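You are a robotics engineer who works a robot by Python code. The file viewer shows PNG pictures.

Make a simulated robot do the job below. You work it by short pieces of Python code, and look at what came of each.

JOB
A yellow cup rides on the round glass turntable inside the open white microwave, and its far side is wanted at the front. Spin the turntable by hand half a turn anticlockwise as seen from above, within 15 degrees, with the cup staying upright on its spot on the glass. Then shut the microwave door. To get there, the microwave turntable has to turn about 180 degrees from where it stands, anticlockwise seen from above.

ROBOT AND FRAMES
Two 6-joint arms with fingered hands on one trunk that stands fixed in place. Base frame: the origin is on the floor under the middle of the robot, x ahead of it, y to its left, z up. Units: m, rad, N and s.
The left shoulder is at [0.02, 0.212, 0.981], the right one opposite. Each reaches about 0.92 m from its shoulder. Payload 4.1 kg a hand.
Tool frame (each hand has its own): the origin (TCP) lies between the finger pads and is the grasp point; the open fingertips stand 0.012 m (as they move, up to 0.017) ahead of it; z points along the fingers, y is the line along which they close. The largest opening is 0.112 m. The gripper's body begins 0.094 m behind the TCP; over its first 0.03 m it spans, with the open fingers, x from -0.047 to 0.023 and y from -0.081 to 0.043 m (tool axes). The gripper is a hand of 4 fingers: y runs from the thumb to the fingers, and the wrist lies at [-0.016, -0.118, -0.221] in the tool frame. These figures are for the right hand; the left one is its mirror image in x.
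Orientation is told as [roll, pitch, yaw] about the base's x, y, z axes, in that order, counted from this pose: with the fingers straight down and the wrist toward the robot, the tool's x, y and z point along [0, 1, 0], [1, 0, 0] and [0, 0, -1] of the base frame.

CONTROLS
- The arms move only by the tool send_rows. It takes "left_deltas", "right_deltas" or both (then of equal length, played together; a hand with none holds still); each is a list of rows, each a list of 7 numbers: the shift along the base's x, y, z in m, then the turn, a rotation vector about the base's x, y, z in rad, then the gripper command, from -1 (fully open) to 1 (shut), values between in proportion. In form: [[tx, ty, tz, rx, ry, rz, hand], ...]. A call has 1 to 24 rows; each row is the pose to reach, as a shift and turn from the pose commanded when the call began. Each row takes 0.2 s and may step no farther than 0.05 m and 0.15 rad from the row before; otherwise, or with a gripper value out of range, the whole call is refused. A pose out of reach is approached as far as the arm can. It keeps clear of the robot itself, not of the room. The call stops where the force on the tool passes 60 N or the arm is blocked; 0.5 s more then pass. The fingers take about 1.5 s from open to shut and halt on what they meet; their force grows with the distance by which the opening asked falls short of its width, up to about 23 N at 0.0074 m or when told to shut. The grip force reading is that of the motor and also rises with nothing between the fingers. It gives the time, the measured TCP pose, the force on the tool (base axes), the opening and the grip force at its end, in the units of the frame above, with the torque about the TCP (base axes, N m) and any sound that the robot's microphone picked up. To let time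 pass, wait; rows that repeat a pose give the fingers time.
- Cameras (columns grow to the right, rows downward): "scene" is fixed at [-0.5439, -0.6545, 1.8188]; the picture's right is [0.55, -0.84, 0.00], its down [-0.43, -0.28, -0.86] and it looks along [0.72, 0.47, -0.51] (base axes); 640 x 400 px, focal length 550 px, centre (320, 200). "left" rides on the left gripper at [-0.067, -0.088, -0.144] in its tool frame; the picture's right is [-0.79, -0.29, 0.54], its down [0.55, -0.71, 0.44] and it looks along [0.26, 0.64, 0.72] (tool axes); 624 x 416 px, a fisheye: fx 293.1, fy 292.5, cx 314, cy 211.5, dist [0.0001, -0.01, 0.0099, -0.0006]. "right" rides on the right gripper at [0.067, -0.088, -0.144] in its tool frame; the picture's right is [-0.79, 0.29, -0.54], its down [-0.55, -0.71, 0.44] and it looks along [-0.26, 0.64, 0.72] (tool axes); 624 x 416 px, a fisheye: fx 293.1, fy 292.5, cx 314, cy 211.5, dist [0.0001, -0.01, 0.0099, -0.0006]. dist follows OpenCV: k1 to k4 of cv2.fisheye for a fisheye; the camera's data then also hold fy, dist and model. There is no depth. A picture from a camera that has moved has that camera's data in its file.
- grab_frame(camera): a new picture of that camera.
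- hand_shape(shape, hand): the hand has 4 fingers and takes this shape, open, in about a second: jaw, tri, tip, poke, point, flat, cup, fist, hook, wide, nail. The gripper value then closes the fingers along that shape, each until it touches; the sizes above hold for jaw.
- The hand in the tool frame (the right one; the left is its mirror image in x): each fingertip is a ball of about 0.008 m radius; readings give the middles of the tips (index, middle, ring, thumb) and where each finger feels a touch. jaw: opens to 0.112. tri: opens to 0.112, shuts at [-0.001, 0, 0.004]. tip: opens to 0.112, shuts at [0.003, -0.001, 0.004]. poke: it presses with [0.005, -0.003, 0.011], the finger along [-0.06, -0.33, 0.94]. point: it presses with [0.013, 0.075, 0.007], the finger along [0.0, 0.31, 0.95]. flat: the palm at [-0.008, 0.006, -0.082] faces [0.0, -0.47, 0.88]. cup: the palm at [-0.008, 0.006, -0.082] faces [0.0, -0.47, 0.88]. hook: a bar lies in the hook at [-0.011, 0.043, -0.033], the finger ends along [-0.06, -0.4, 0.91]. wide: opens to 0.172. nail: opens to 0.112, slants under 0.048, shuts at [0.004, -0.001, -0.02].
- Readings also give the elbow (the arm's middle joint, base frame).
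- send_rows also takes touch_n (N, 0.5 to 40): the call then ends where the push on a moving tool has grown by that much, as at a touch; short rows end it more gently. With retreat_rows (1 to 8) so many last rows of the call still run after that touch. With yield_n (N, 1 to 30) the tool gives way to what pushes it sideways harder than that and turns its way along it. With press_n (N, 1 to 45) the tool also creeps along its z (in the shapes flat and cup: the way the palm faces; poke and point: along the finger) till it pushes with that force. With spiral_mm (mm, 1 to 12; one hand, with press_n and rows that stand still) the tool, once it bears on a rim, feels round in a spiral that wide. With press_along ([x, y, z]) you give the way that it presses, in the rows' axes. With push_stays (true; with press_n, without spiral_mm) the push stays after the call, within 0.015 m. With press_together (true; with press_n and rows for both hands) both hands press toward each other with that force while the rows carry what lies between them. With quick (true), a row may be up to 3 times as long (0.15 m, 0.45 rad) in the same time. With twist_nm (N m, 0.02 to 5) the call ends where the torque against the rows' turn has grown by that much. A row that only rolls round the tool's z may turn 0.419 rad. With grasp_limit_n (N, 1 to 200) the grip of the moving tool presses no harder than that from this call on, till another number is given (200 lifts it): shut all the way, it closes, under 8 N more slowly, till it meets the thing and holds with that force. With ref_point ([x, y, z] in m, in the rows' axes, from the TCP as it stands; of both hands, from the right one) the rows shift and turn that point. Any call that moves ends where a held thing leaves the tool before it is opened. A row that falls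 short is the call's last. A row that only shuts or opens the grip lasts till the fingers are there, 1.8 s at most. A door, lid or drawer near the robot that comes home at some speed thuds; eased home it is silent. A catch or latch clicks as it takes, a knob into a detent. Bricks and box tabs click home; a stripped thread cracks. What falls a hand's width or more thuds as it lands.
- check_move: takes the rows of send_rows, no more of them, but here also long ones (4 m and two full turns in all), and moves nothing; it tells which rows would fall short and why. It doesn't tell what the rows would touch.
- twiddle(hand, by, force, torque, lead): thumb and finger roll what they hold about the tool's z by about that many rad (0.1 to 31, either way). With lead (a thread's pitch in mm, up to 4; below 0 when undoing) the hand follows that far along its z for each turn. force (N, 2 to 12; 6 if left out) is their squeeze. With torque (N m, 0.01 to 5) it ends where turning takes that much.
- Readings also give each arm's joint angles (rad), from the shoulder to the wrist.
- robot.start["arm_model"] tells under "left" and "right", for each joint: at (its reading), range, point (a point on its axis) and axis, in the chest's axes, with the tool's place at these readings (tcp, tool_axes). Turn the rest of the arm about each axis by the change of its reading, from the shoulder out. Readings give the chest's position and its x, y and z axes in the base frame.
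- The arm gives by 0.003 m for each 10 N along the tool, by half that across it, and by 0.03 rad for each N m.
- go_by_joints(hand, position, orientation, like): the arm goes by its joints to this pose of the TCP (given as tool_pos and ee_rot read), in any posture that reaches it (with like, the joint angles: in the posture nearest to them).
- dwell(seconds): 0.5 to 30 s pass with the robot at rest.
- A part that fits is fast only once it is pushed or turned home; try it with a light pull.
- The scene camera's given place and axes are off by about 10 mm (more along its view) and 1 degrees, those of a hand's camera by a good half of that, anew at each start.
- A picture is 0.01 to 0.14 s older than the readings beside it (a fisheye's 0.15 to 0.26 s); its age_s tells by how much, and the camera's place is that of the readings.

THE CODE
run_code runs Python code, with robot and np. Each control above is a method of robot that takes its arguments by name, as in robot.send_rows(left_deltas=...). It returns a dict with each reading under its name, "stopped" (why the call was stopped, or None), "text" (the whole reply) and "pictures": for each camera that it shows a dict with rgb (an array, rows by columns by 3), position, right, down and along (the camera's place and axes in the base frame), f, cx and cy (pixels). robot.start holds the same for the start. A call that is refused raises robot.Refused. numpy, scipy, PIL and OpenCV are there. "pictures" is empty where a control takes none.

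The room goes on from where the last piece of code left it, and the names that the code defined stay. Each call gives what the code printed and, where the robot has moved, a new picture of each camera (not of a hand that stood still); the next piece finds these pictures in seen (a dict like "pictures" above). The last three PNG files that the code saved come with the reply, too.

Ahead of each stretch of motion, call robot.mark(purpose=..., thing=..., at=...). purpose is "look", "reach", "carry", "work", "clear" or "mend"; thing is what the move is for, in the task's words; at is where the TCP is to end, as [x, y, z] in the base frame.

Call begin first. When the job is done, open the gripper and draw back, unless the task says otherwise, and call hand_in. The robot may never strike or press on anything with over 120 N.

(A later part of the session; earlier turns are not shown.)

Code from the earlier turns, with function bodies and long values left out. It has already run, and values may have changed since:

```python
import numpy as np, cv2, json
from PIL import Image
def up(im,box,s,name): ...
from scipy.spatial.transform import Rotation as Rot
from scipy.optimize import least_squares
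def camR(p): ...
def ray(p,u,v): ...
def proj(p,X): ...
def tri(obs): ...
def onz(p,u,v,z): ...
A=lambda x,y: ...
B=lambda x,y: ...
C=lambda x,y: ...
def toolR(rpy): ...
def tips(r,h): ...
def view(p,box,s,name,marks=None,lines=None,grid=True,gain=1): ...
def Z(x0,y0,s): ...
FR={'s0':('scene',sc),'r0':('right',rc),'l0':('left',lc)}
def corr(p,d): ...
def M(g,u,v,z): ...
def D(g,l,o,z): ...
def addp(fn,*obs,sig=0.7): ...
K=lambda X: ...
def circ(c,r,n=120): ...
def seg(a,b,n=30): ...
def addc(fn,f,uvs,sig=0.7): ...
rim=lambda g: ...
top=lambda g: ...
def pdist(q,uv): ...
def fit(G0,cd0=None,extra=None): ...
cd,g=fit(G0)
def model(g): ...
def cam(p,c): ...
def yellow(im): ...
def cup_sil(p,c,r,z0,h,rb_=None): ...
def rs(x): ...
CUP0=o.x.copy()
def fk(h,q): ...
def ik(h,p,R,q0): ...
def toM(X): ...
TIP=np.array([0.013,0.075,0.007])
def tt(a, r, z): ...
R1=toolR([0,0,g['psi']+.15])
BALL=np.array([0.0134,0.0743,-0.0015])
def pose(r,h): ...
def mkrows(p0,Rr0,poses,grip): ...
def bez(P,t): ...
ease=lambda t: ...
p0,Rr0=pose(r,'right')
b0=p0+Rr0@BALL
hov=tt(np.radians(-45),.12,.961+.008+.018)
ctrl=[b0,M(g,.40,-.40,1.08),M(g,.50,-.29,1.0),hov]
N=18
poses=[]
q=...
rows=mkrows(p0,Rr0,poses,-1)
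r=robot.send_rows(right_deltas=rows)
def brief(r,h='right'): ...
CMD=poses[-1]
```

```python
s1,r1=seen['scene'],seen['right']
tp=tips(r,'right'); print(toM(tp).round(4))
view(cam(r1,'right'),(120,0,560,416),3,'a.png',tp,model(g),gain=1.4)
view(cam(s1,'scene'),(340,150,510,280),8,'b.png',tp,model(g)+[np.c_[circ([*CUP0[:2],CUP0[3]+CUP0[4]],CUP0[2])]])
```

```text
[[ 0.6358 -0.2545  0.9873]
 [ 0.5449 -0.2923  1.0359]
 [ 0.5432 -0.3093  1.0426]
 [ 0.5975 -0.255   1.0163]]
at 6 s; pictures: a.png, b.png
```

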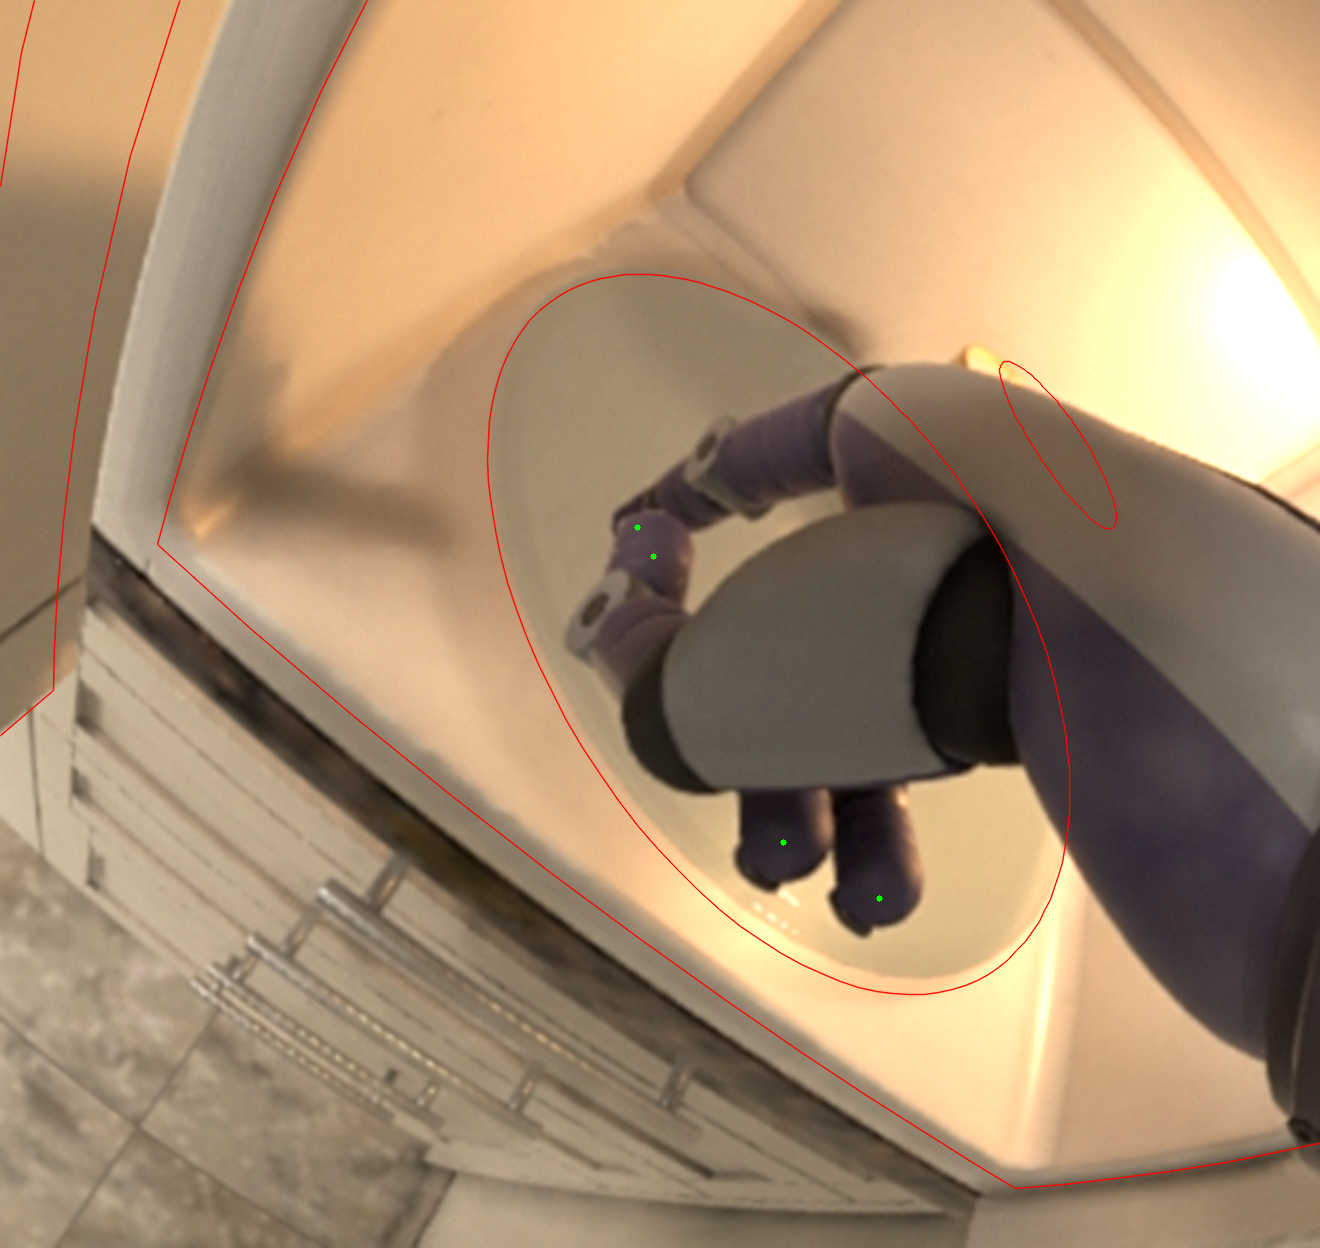

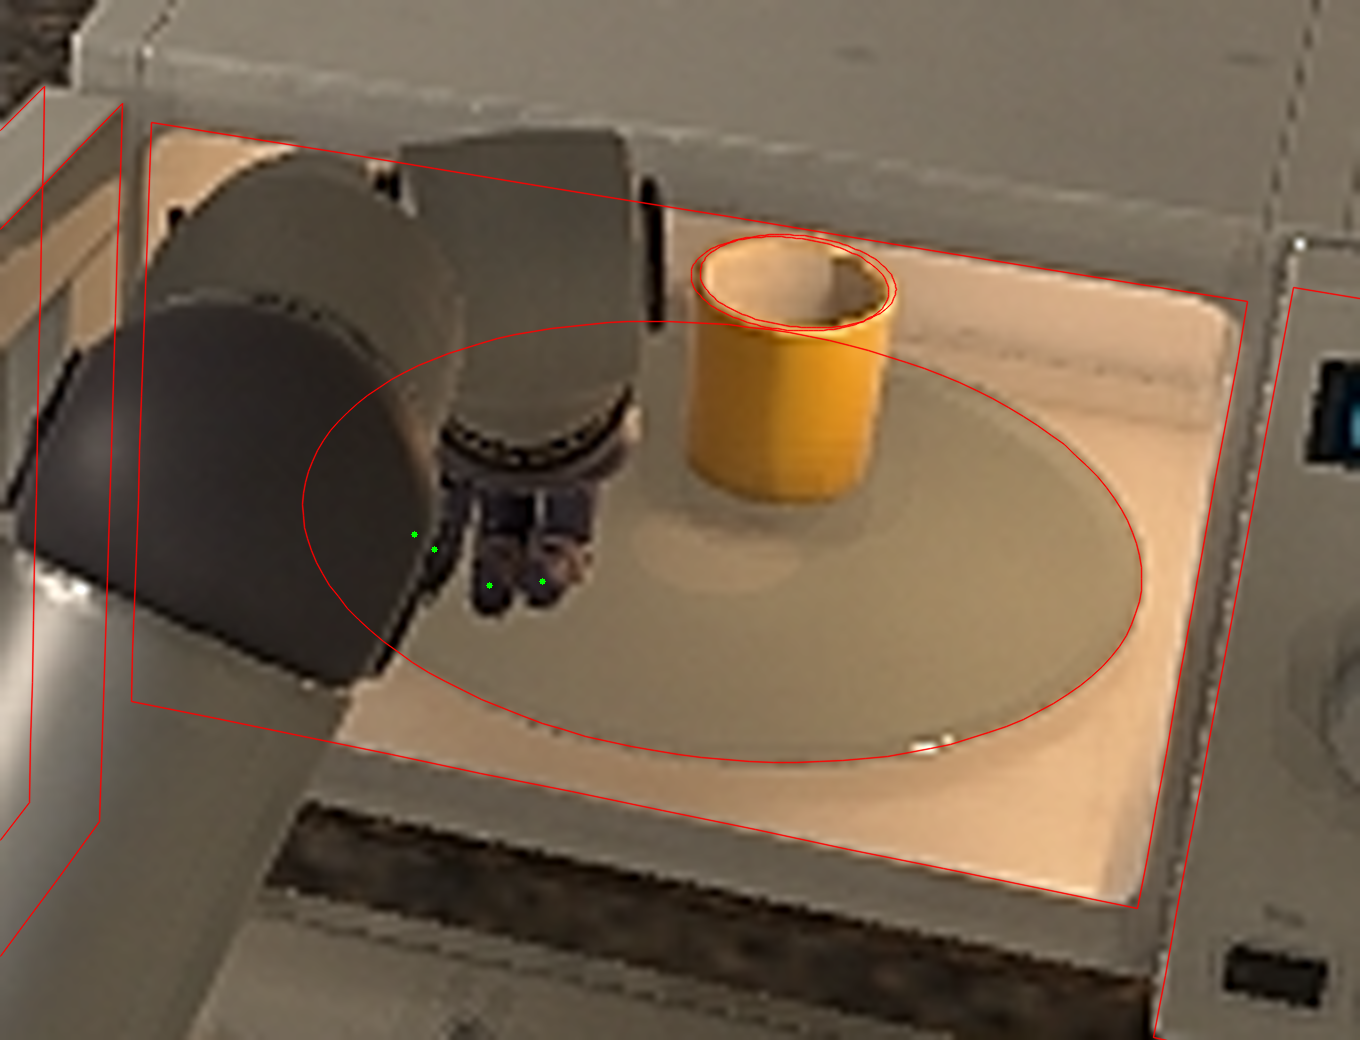

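```python
view(r1,(260,70,490,340),5,'a.png',gain=1.5)
view(r1,(130,0,330,300),4,'b.png',gain=1.3)
view(r1,(280,280,560,416),5,'c.png',gain=1.3)
```

```text
at 6 s; pictures: a.png, b.png, c.png
```

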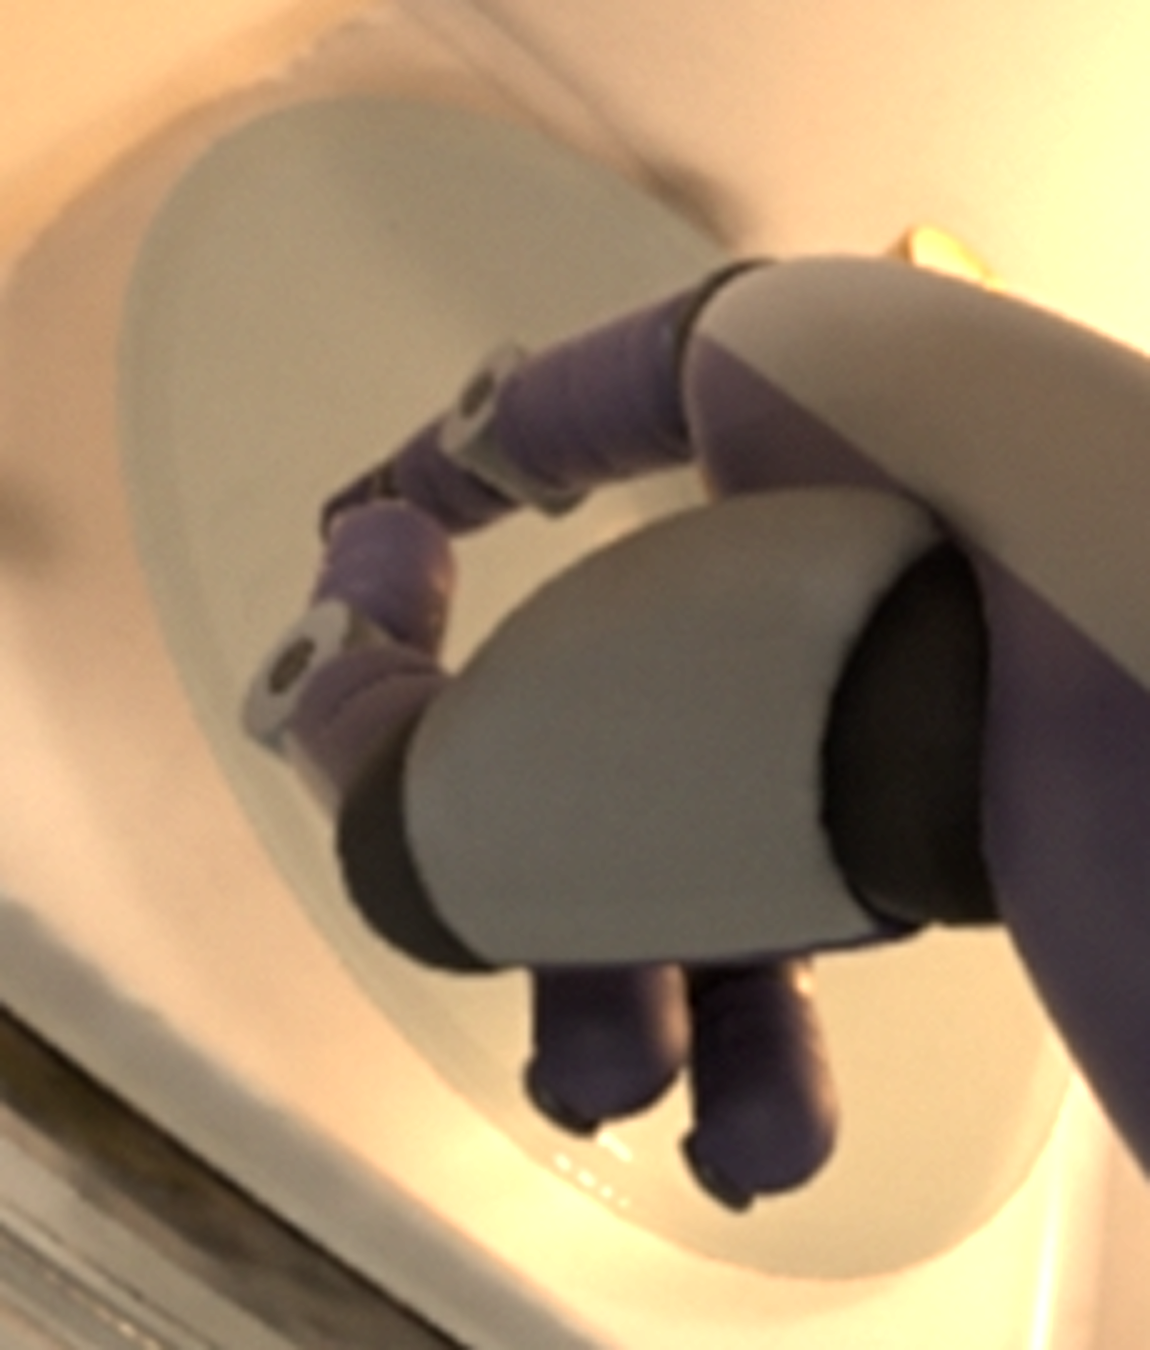

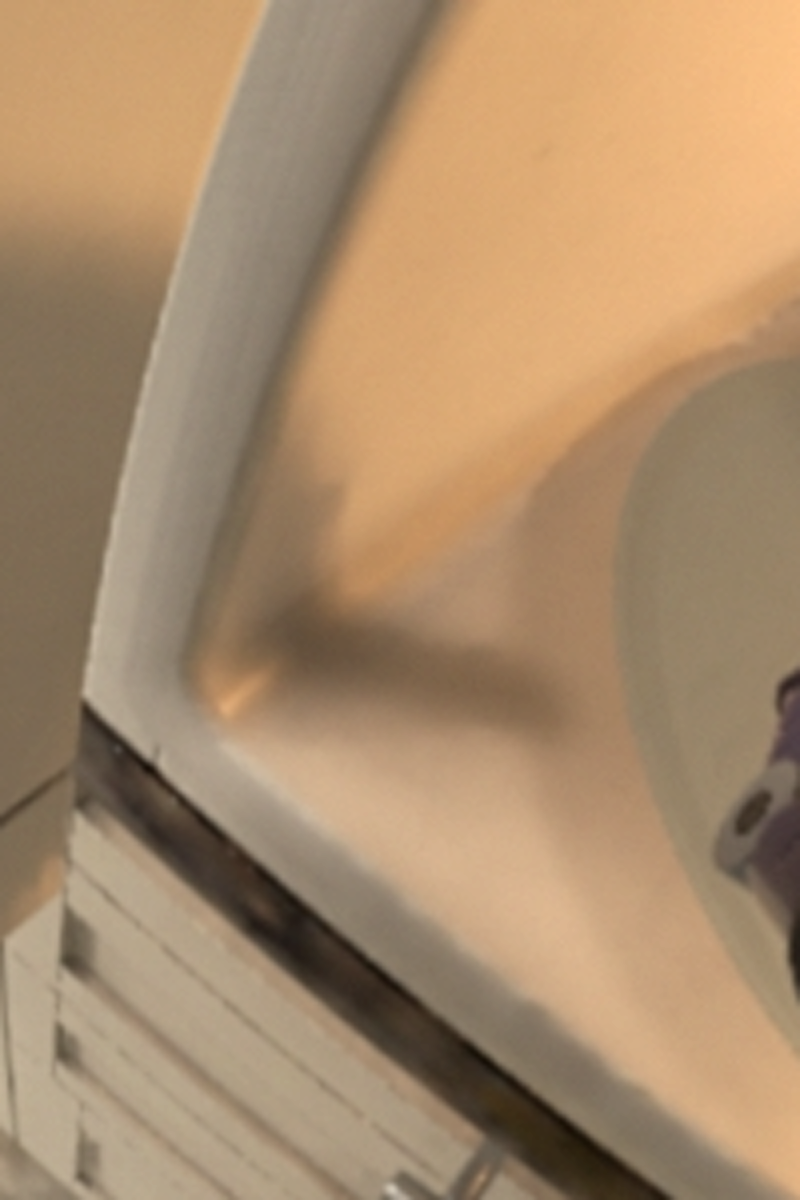

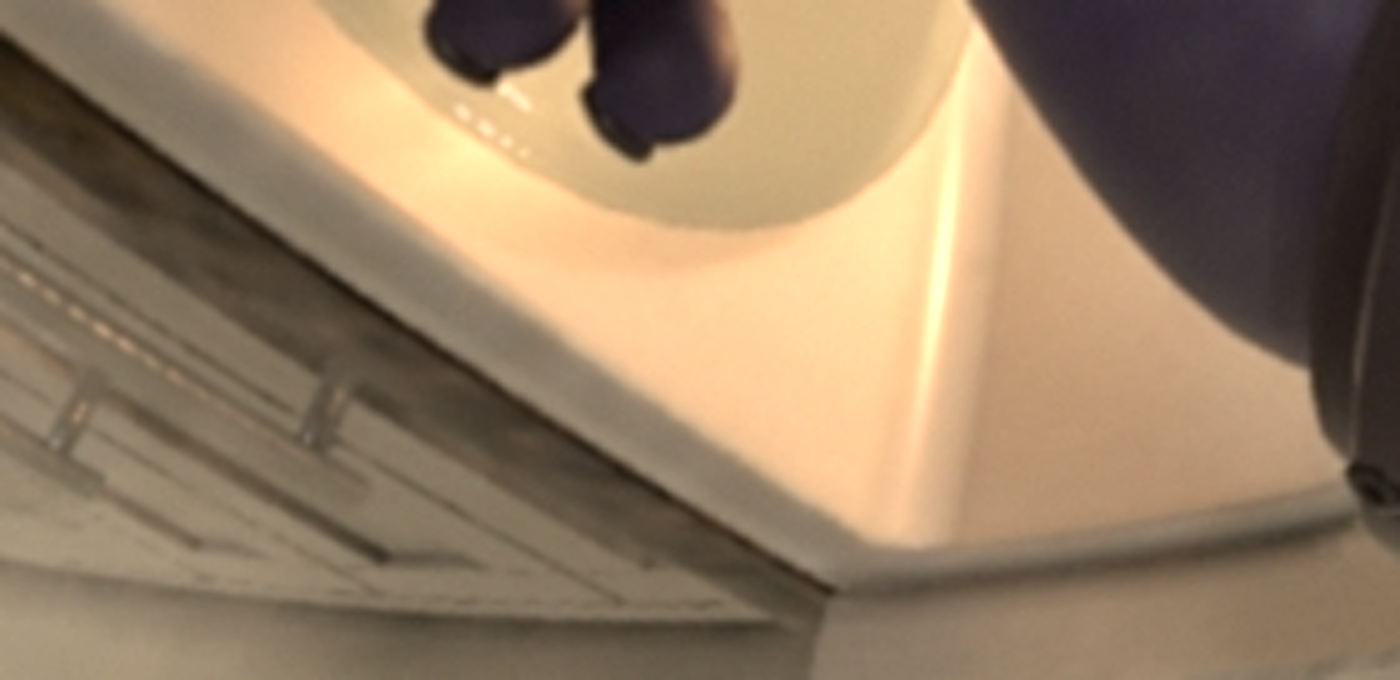

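```python
f=robot.grab_frame(camera='right'); r1b=f['pictures']['right']
print(r1b['position']-r1['position'], r1b['along']-r1['along'])
ga=lambda p:cv2.cvtColor(p['rgb'],cv2.COLOR_RGB2GRAY).astype(np.float32)
print(cv2.phaseCorrelate(ga(r1)[150:400,130:300],ga(r1b)[150:400,130:300]), np.abs(ga(r1)-ga(r1b)).mean())
FR['r1']=('right',r1)
a1=Z(260,70,5); b1=Z(130,0,4); c1=Z(280,280,5)
addc(rim,'r1',[a1(*q) for q in [(720,240),(620,173),(520,122),(370,93),(250,120),(165,195),(122,310),(120,420),(145,560),(195,710),(290,890),(400,1040),(530,1160),(680,1250),(830,1280),(950,1240),(1030,1160),(1068,1080)]])
addc(lambda g:seg(M(g,g['uB'],0,g['zB']),M(g,g['uB'],-.6,g['zB']),100),'r1',[b1(90,703),b1(300,895),b1(560,1110),c1(200,190),c1(500,390),c1(820,583)],1)
addc(lambda g:seg(M(g,g['uB'],0,g['oF']),M(g,g['uB'],-.6,g['oF']),100),'r1',[b1(300,810),b1(540,1003),c1(300,160),c1(600,375),c1(820,515)],2)
addc(lambda g:seg(M(g,g['uB'],g['oL'],.9),M(g,g['uB'],g['oL'],1.2),100),'r1',[b1(430,20),b1(300,300),b1(200,600)],2)
addc(lambda g:seg(M(g,g['uB'],g['oR'],.9),M(g,g['uB'],g['oR'],1.2),100),'r1',[c1(950,547),c1(1150,520),c1(1320,485)],1.5)
addc(lambda g:seg(D(g,0,0,.9),D(g,0,0,1.2),100),'r1',[b1(265,10),b1(160,310),b1(95,630),b1(62,880)],1)
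addp(K(tp[1]),('r1',a1(608,1045)),sig=2);addp(K(tp[2]),('r1',a1(765,1122)),sig=2);addp(K(tp[3]),('r1',a1(392,560)),sig=2)
g_old,cd_old=g,cd
cd,g=fit(g,cd)
print('centre',M(g,g['tu'],g['tv'],g['tz']))
view(cam(r1,'right'),(120,0,560,416),3,'a.png',tp,model(g),gain=1.4)
```

```text
[0. 0. 0.] [0. 0. 0.]
((0.002224376869165212, -0.014094851138210629), 0.9904227515326606) 11.632308
rms 0.6454081999589034
scene [0.0037 0.0012 0.0251 0.0056 0.0045 0.0103]
right [-0.0017  0.0051 -0.0094 -0.0062 -0.0094  0.0118]
left [-0.0028 -0.0022  0.0008 -0.0068 -0.0094  0.0079]
{'psi': (np.float64(0.199), np.float64(0.0031)), 'uP': (np.float64(0.5368), np.float64(0.002)), 'uB': (np.float64(0.5676), np.float64(0.0017)), 'dL': (np.float64(-0.5272), np.float64(0.0019)), 'dR': (np.float64(-0.6098), np.float64(0.002)), 'dT': (np.float64(1.1753), np.float64(0.0012)), 'dB': (np.float64(1.1418), np.float64(0.0013)), 'b1': (np.float64(-0.5454), np.float64(0.0021)), 'b2': (np.float64(-0.5897), np.float64(0.0022)), 'bz': (np.float64(0.9587), np.float64(0.0018)), 'pL': (np.float64(-0.5133), np.float64(0.0021)), 'pR': (np.float64(-0.6223), np.float64(0.0023)), 'zB': (np.float64(0.9232), np.float64(0.0019)), 'zT': (np.float64(1.1969), np.float64(0.0013)), 'oL': (np.float64(-0.1592), np.float64(0.0021)), 'oR': (np.float64(-0.5002), np.float64(0.0023)), 'oF': (np.float64(0.9496), np.float64(0.0018)), 'oC': (np.float64(1.1736), np.float64(0.0011)), 'tu': (np.float64(0.7286), np.float64(0.0023)), 'tv': (np.float64(-0.3305), np.float64(0.0021)), 'tR': (np.float64(0.1493), np.float64(0.0007)), 'tz': (np.float64(0.9654), np.float64(0.0015)), 'hz': (np.float64(0.9545), np.float64(0.0031)), 'cu': (np.float64(0.7555), np.float64(0.0261)), 'cv': (np.float64(-0.3429), np.float64(0.0028)), 'cr': (np.float64(0.0346),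 np.float64(0.0021)), 'cz': (np.float64(1.053), np.float64(0.0149)), 'mL': (np.float64(-0.1352), np.float64(0.0035)), 'uK': (np.float64(0.9198), np.float64(0.0054)), 'hx': (np.float64(0.5558), np.float64(0.0015)), 'hy': (np.float64(-0.0555), np.float64(0.0013)), 'da': (np.float64(3.2565), np.float64(0.0039)), 'dl': (np.float64(0.3743), np.float64(0.002)), 'dth': (np.float64(0.0264), np.float64(0.0006)), 'dzT': (np.float64(1.1968), np.float64(0.0014)), 'dzB': (np.float64(0.9245), np.float64(0.0028)), 'hl': (np.float64(0.3491), np.float64(0.0019)), 'ho': (np.float64(0.0656), np.float64(0.0008)), 'hzT': (np.float64(1.1498), np.float64(0.0024)), 'hzB': (np.float64(0.9703), np.float64(0.0028)), 'hr': (np.float64(0.03), np.float64(0.3))}
centre [ 0.77955098 -0.17988358  0.96538998]
at 6 s; pictures: a.png
```

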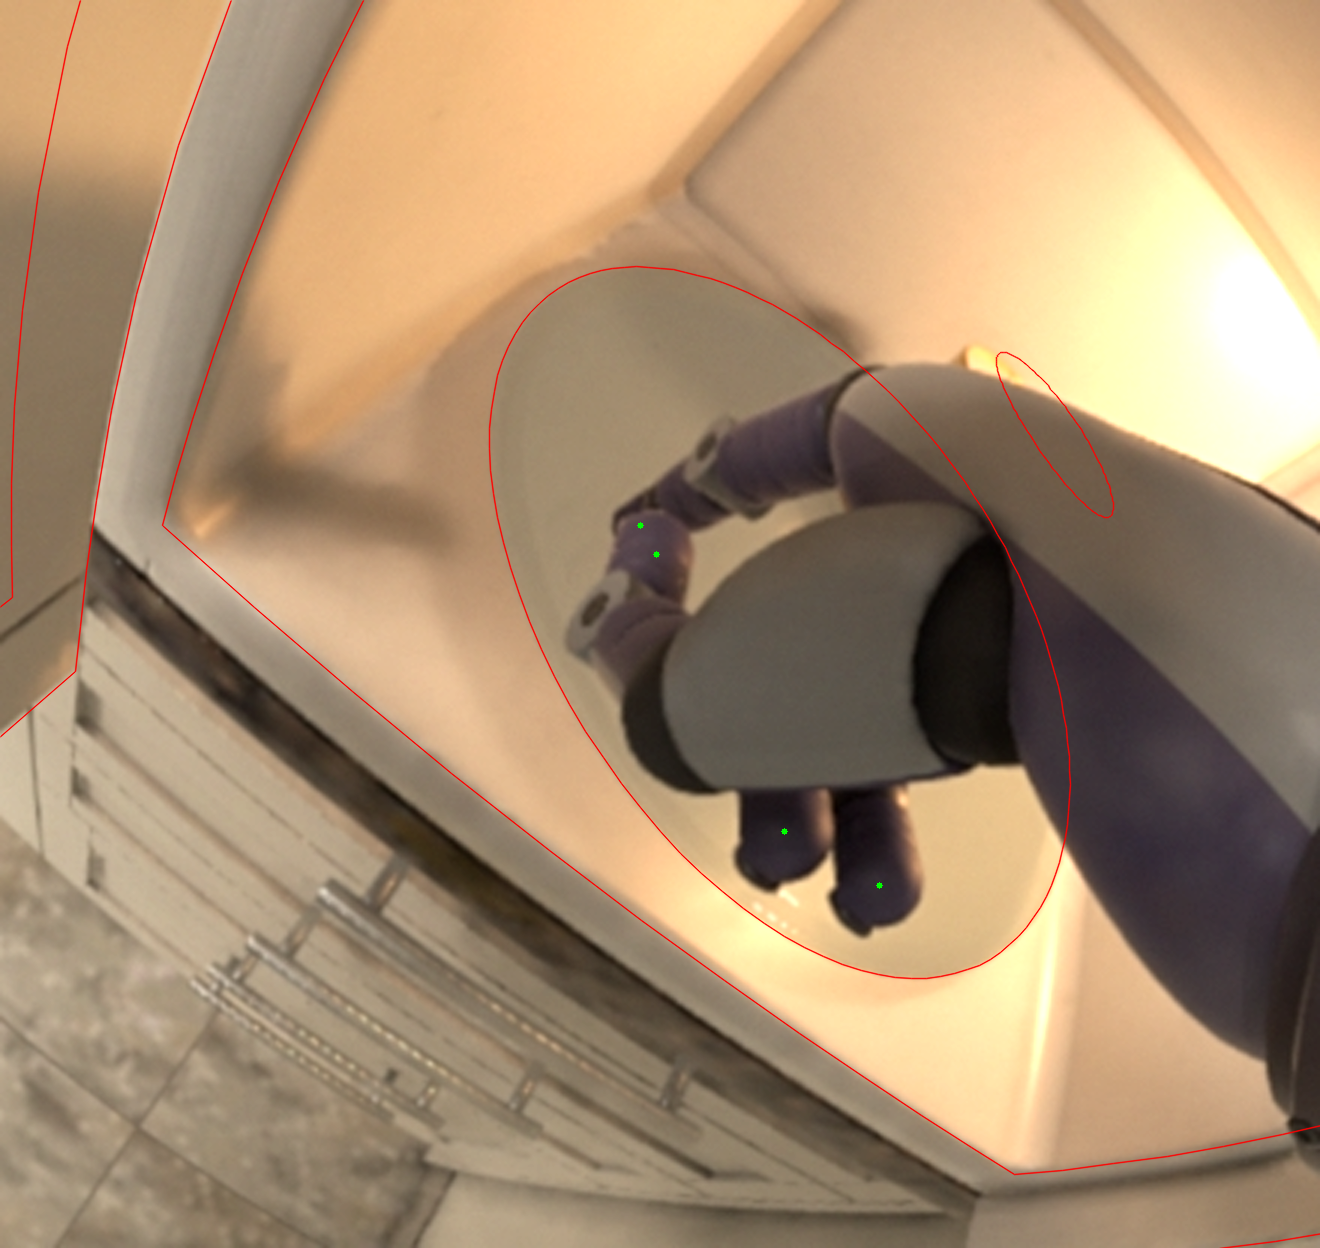

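```python
o=least_squares(rs,CUP0,x_scale=.01,diff_step=1e-4); CUP0=o.x.copy(); Cc=M(g,g['tu'],g['tv'],0)
d=CUP0[:2]-Cc[:2]; A0=np.degrees(np.arctan2(d[1],d[0])); print(CUP0,'cup r',np.hypot(*d),'angle',A0)
dz=[-.004,-.008,-.0105,-.012]+[-.012-.001*i for i in range(1,14)]
robot.mark(purpose='reach',thing='glass turntable',at=[0.612,-0.156,0.968])
r=robot.send_rows(right_deltas=[[0,0,z,0,0,0,-1] for z in dz],touch_n=2.0); brief(r)
print(tips(r,'right').round(4))
```

```text
[ 0.83555209 -0.18053549  0.03484483  0.96206098  0.07779232] cup r 0.056004903584600724 angle -0.6669502243685484
stopped: stopped in row 14 (right hand): the force on the tool changed by as much as was asked; the commanded pose now lies on the row's line, as far along as the tool got
time_s: 8.8
right_tool_pos: [0.6128, -0.155, 0.9681]
right_ee_rot: [0.005, -0.001, 0.351]
right_contact_force: [1.6, 0.4, 0.8]
right_torque: [0.01, -0.06, -0.01]
right_width: 0.1056
right_grip_force: 0.2
right_shape: point
right_fingertips: [[0.0127, 0.0731, -0.0016], [-0.0107, -0.0239, -0.0499], [-0.0273, -0.0281, -0.0566], [0.0185, 0.0336, -0.0303]]
right_touch: [[0.0131, 0.0728, 0.0048], -, -, -]
right_joint angles: [-0.255, 0.532, 0.0, 1.658, -0.539, 0.435, 0.229]
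right_elbow: [0.2326, -0.2632, 1.2795]
right joints allow a turn about the tool's z of: [0.0, 0.0]
stopped in row 14 (right hand): the force on the tool changed by as much as was asked; the commanded pose now lies on the row's line, as far along as the tool got
[[ 0.6771 -0.1179  0.9698]
 [ 0.5941 -0.1735  1.0179]
 [ 0.5958 -0.1906  1.0245]
 [ 0.638  -0.1262  0.9985]]
at 9 s; pictures: scene, right
```

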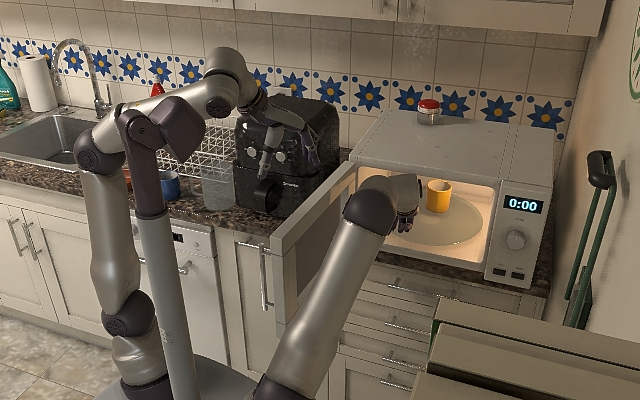

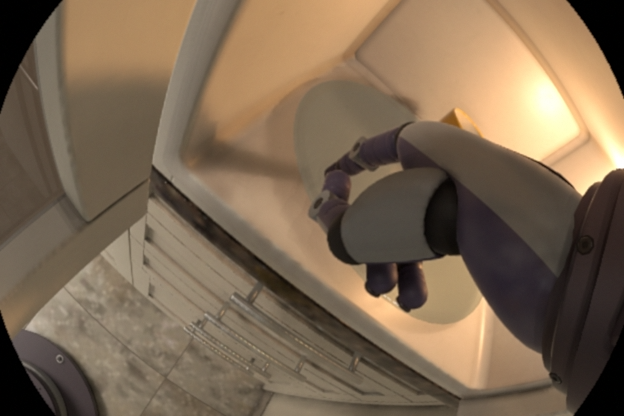

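```python
BALL=np.array([0.0127,0.0731,-0.0016])
def polar(b):
    m=toM(b)[0]; du,dv=g['tu']-m[0],g['tv']-m[1]; return np.arctan2(dv,du),np.hypot(du,dv)
p0,_=pose(r,'right'); Rr0=CMD[1]; yaw0=0.3563
b0=p0+Rr0@BALL; a0,rad=polar(b0); print(np.degrees(a0),rad)
a_end=np.radians(43); poses=[(p0,Rr0)]; N=21; q=r['right_joint angles']
for i in range(1,N+1):
    t=ease(i/N); R=toolR([0,0,yaw0+(0.02-yaw0)*t]); b=tt(a0+(a_end-a0)*t,rad,b0[2]); poses.append((b-R@BALL,R))
rows=mkrows(p0,Rr0,poses,-1)
ck=robot.check_move(right_deltas=rows)['text']; print(ck)
if ck.startswith('every row'):
    robot.mark(purpose='work',thing='glass turntable',at=[float(x) for x in poses[-1][0]])
    r=robot.send_rows(right_deltas=rows,press_n=3.5,press_along=[0,0,-1]); brief(r); CMD=poses[-1]
    b=tips(r,'right')[0]; print(b,np.degrees(polar(b)[0]),polar(b)[1])
```

```text
-42.646195426275035 0.12008773965075574
max step 0.0116 0.025 22
every row is in reach
right fingertips at the last pose, as now bent (base frame): [[0.709, -0.277, 0.969], [0.613, -0.303, 1.017], [0.609, -0.319, 1.024], [0.67, -0.272, 0.997]]
stopped: None
time_s: 13.5
right_tool_pos: [0.6362, -0.2924, 0.9658]
right_ee_rot: [0.002, -0.009, 0.023]
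right_contact_force: [0.1, -0.1, 2.3]
right_torque: [0.04, -0.21, 0.03]
right_width: 0.1056
right_grip_force: 0.0
right_shape: point
right_fingertips: [[0.0132, 0.0719, -0.0009], [-0.0107, -0.0239, -0.0499], [-0.0273, -0.0281, -0.0566], [0.0185, 0.0336, -0.0303]]
right_touch: [[0.0125, 0.0727, 0.0054], -, -, -]
right_joint angles: [-0.049, 0.515, 0.0, 1.595, -0.703, 0.461, 0.454]
right_elbow: [0.2367, -0.3074, 1.2709]
right joints allow a turn about the tool's z of: [0.0, 0.0]
[ 0.70776621 -0.27755202  0.96737345] 42.28100958348915 0.12121129551603511
at 14 s; pictures: scene, right
```

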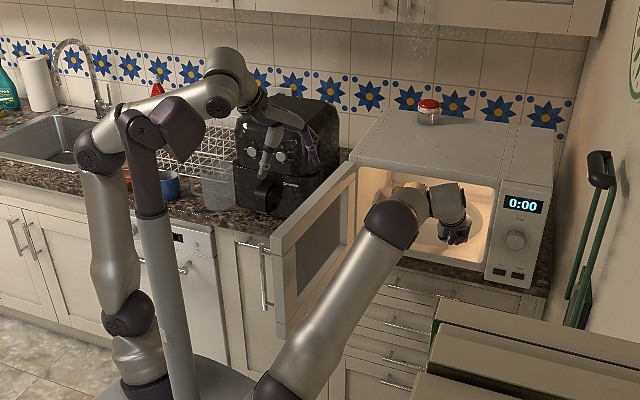

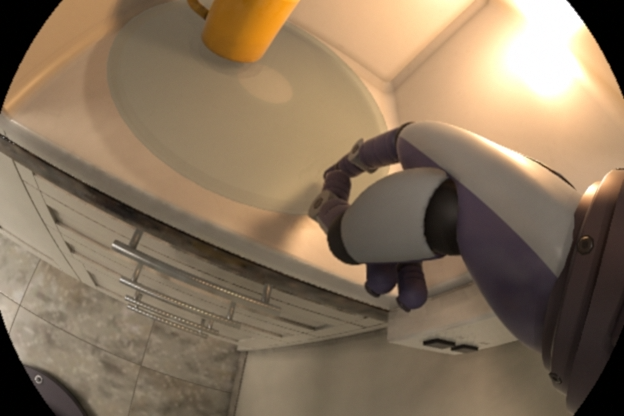

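```python
s2,r2=seen['scene'],seen['right']
def cupat(deg,rr=None):
    rr=np.hypot(*(CUP0[:2]-Cc[:2])) if rr is None else rr
    a=np.radians(A0+deg); return Cc[:2]+rr*np.array([np.cos(a),np.sin(a)])
def cuplines(deg):
    c=cupat(deg); return [circ([*c,0.9635],CUP0[2]-.003),circ([*c,CUP0[3]+CUP0[4]],CUP0[2])]
view(cam(r2,'right'),(90,0,410,230),4.5,'a.png',None,[rim(g)]+cuplines(85),gain=1.3)
view(r2,(160,0,320,110),8,'b.png',gain=1.3)
f=robot.grab_frame(camera='left'); l2=f['pictures']['left']
view(cam(l2,'left'),(240,70,400,230),7,'c.png',None,[rim(g)]+cuplines(85))
```

```text
at 14 s; pictures: a.png, b.png, c.png
```

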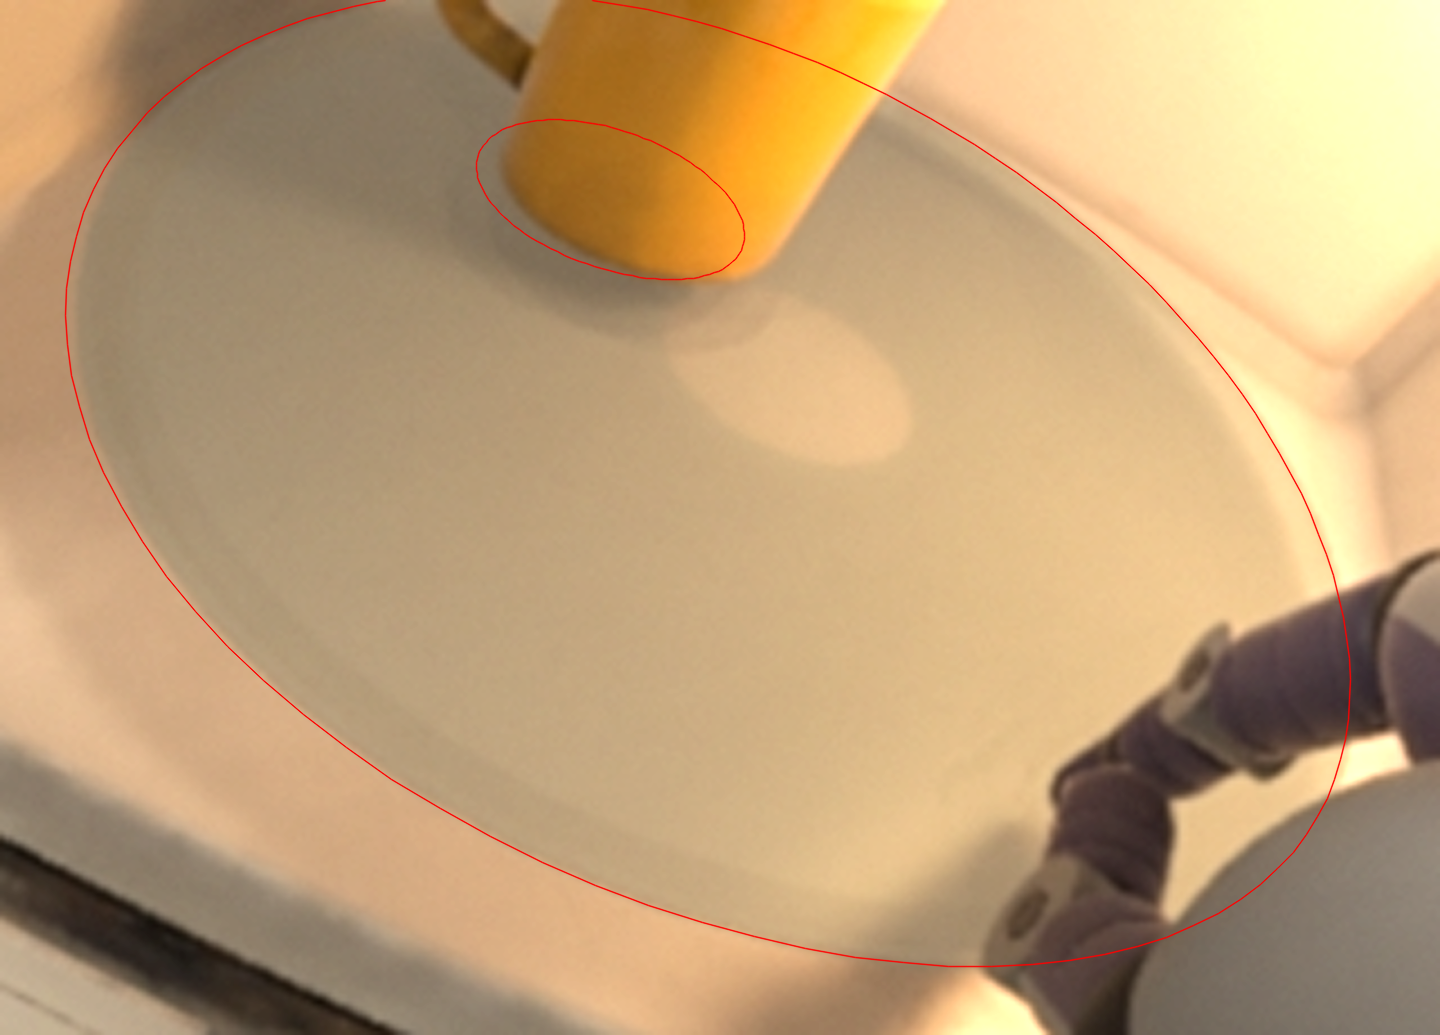

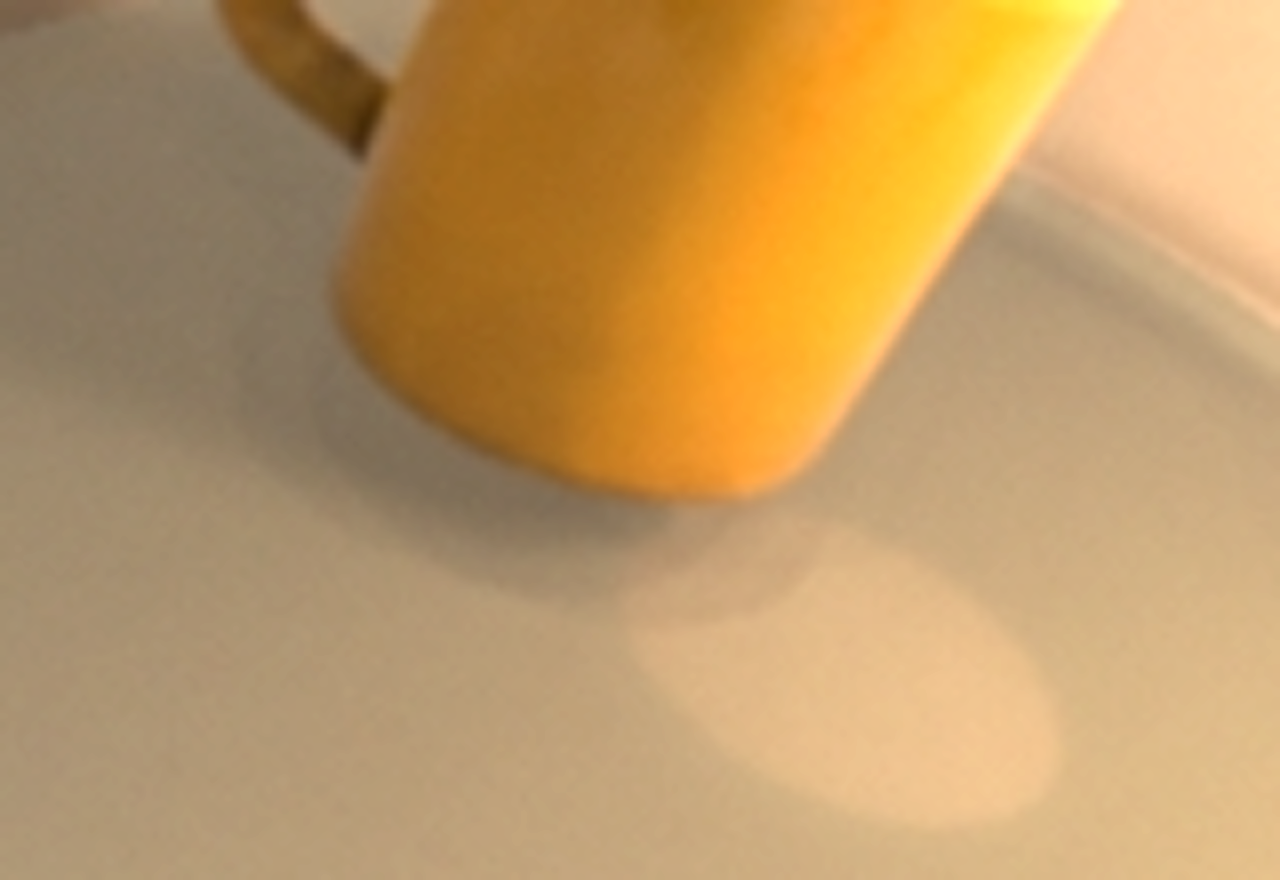

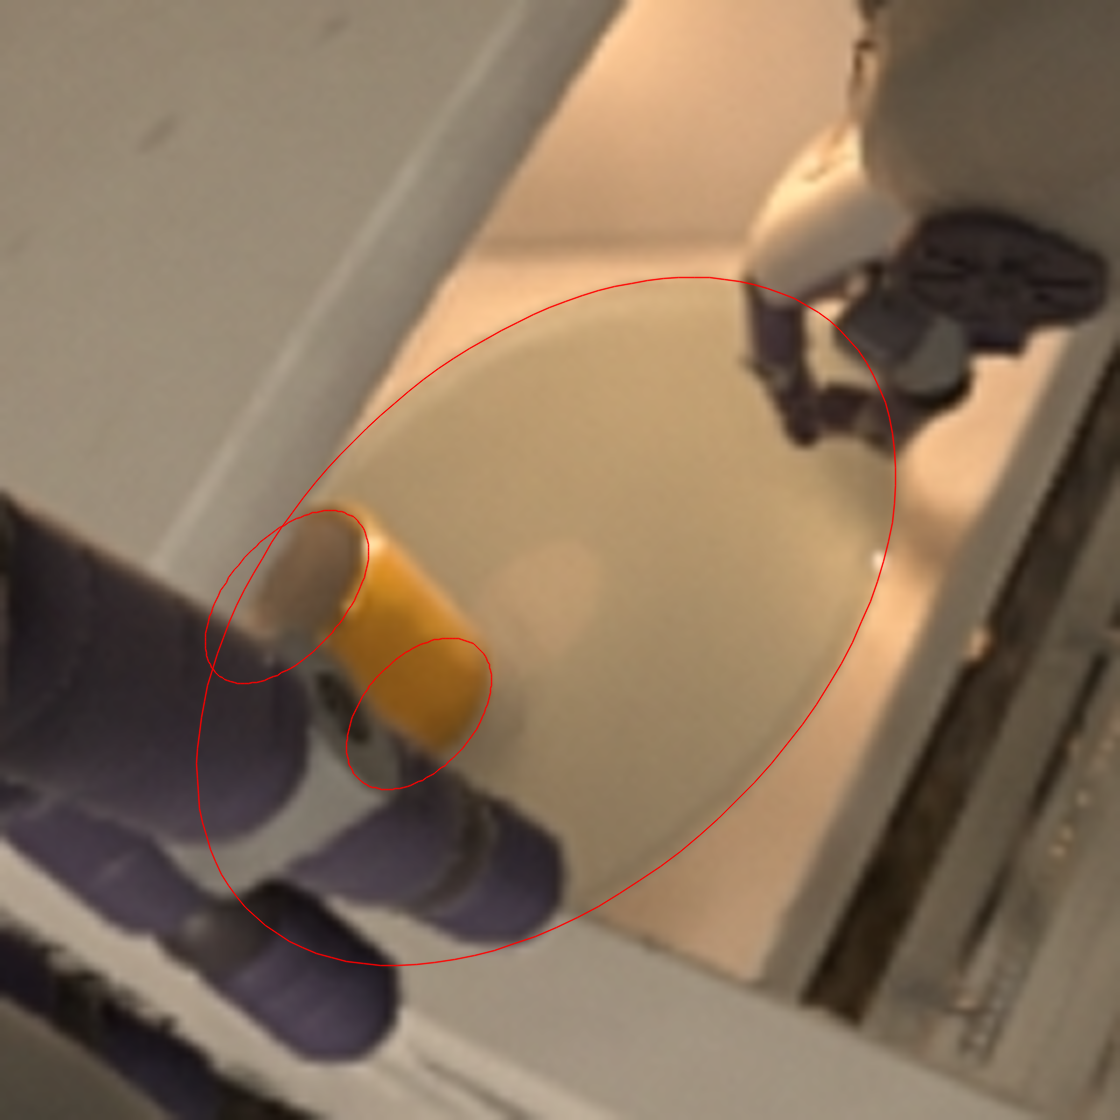

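```python
FR['r2']=('right',r2); FR['l2']=('left',l2); FR['s1']=('scene',s1)
a2=Z(90,0,4.5); b2=Z(160,0,8); c2=Z(240,70,7); d1=Z(340,150,8)
view(r2,(90,0,410,230),4.5,'a.png',gain=1.3)
def enh(p,box,s,name):
    x0,y0,x1,y1=box; im=cv2.GaussianBlur(p['rgb'].astype(np.float32),(0,0),0.7)
    y=(im[...,0]-im[...,1])/(im[...,0]+im[...,1]+10); y=y[y0:y1,x0:x1]
    lo,hi=np.percentile(y,[3,90]); y=np.clip((y-lo)/(hi-lo),0,1)*255
    Image.fromarray(cv2.resize(y.astype(np.uint8),None,fx=s,fy=s,interpolation=cv2.INTER_CUBIC)).save(name)
enh(r2,(90,0,410,230),4.5,'b.png')
view(s2,(370,165,490,260),10,'c.png',gain=1.3)
```

```text
at 14 s; pictures: a.png, b.png, c.png
```

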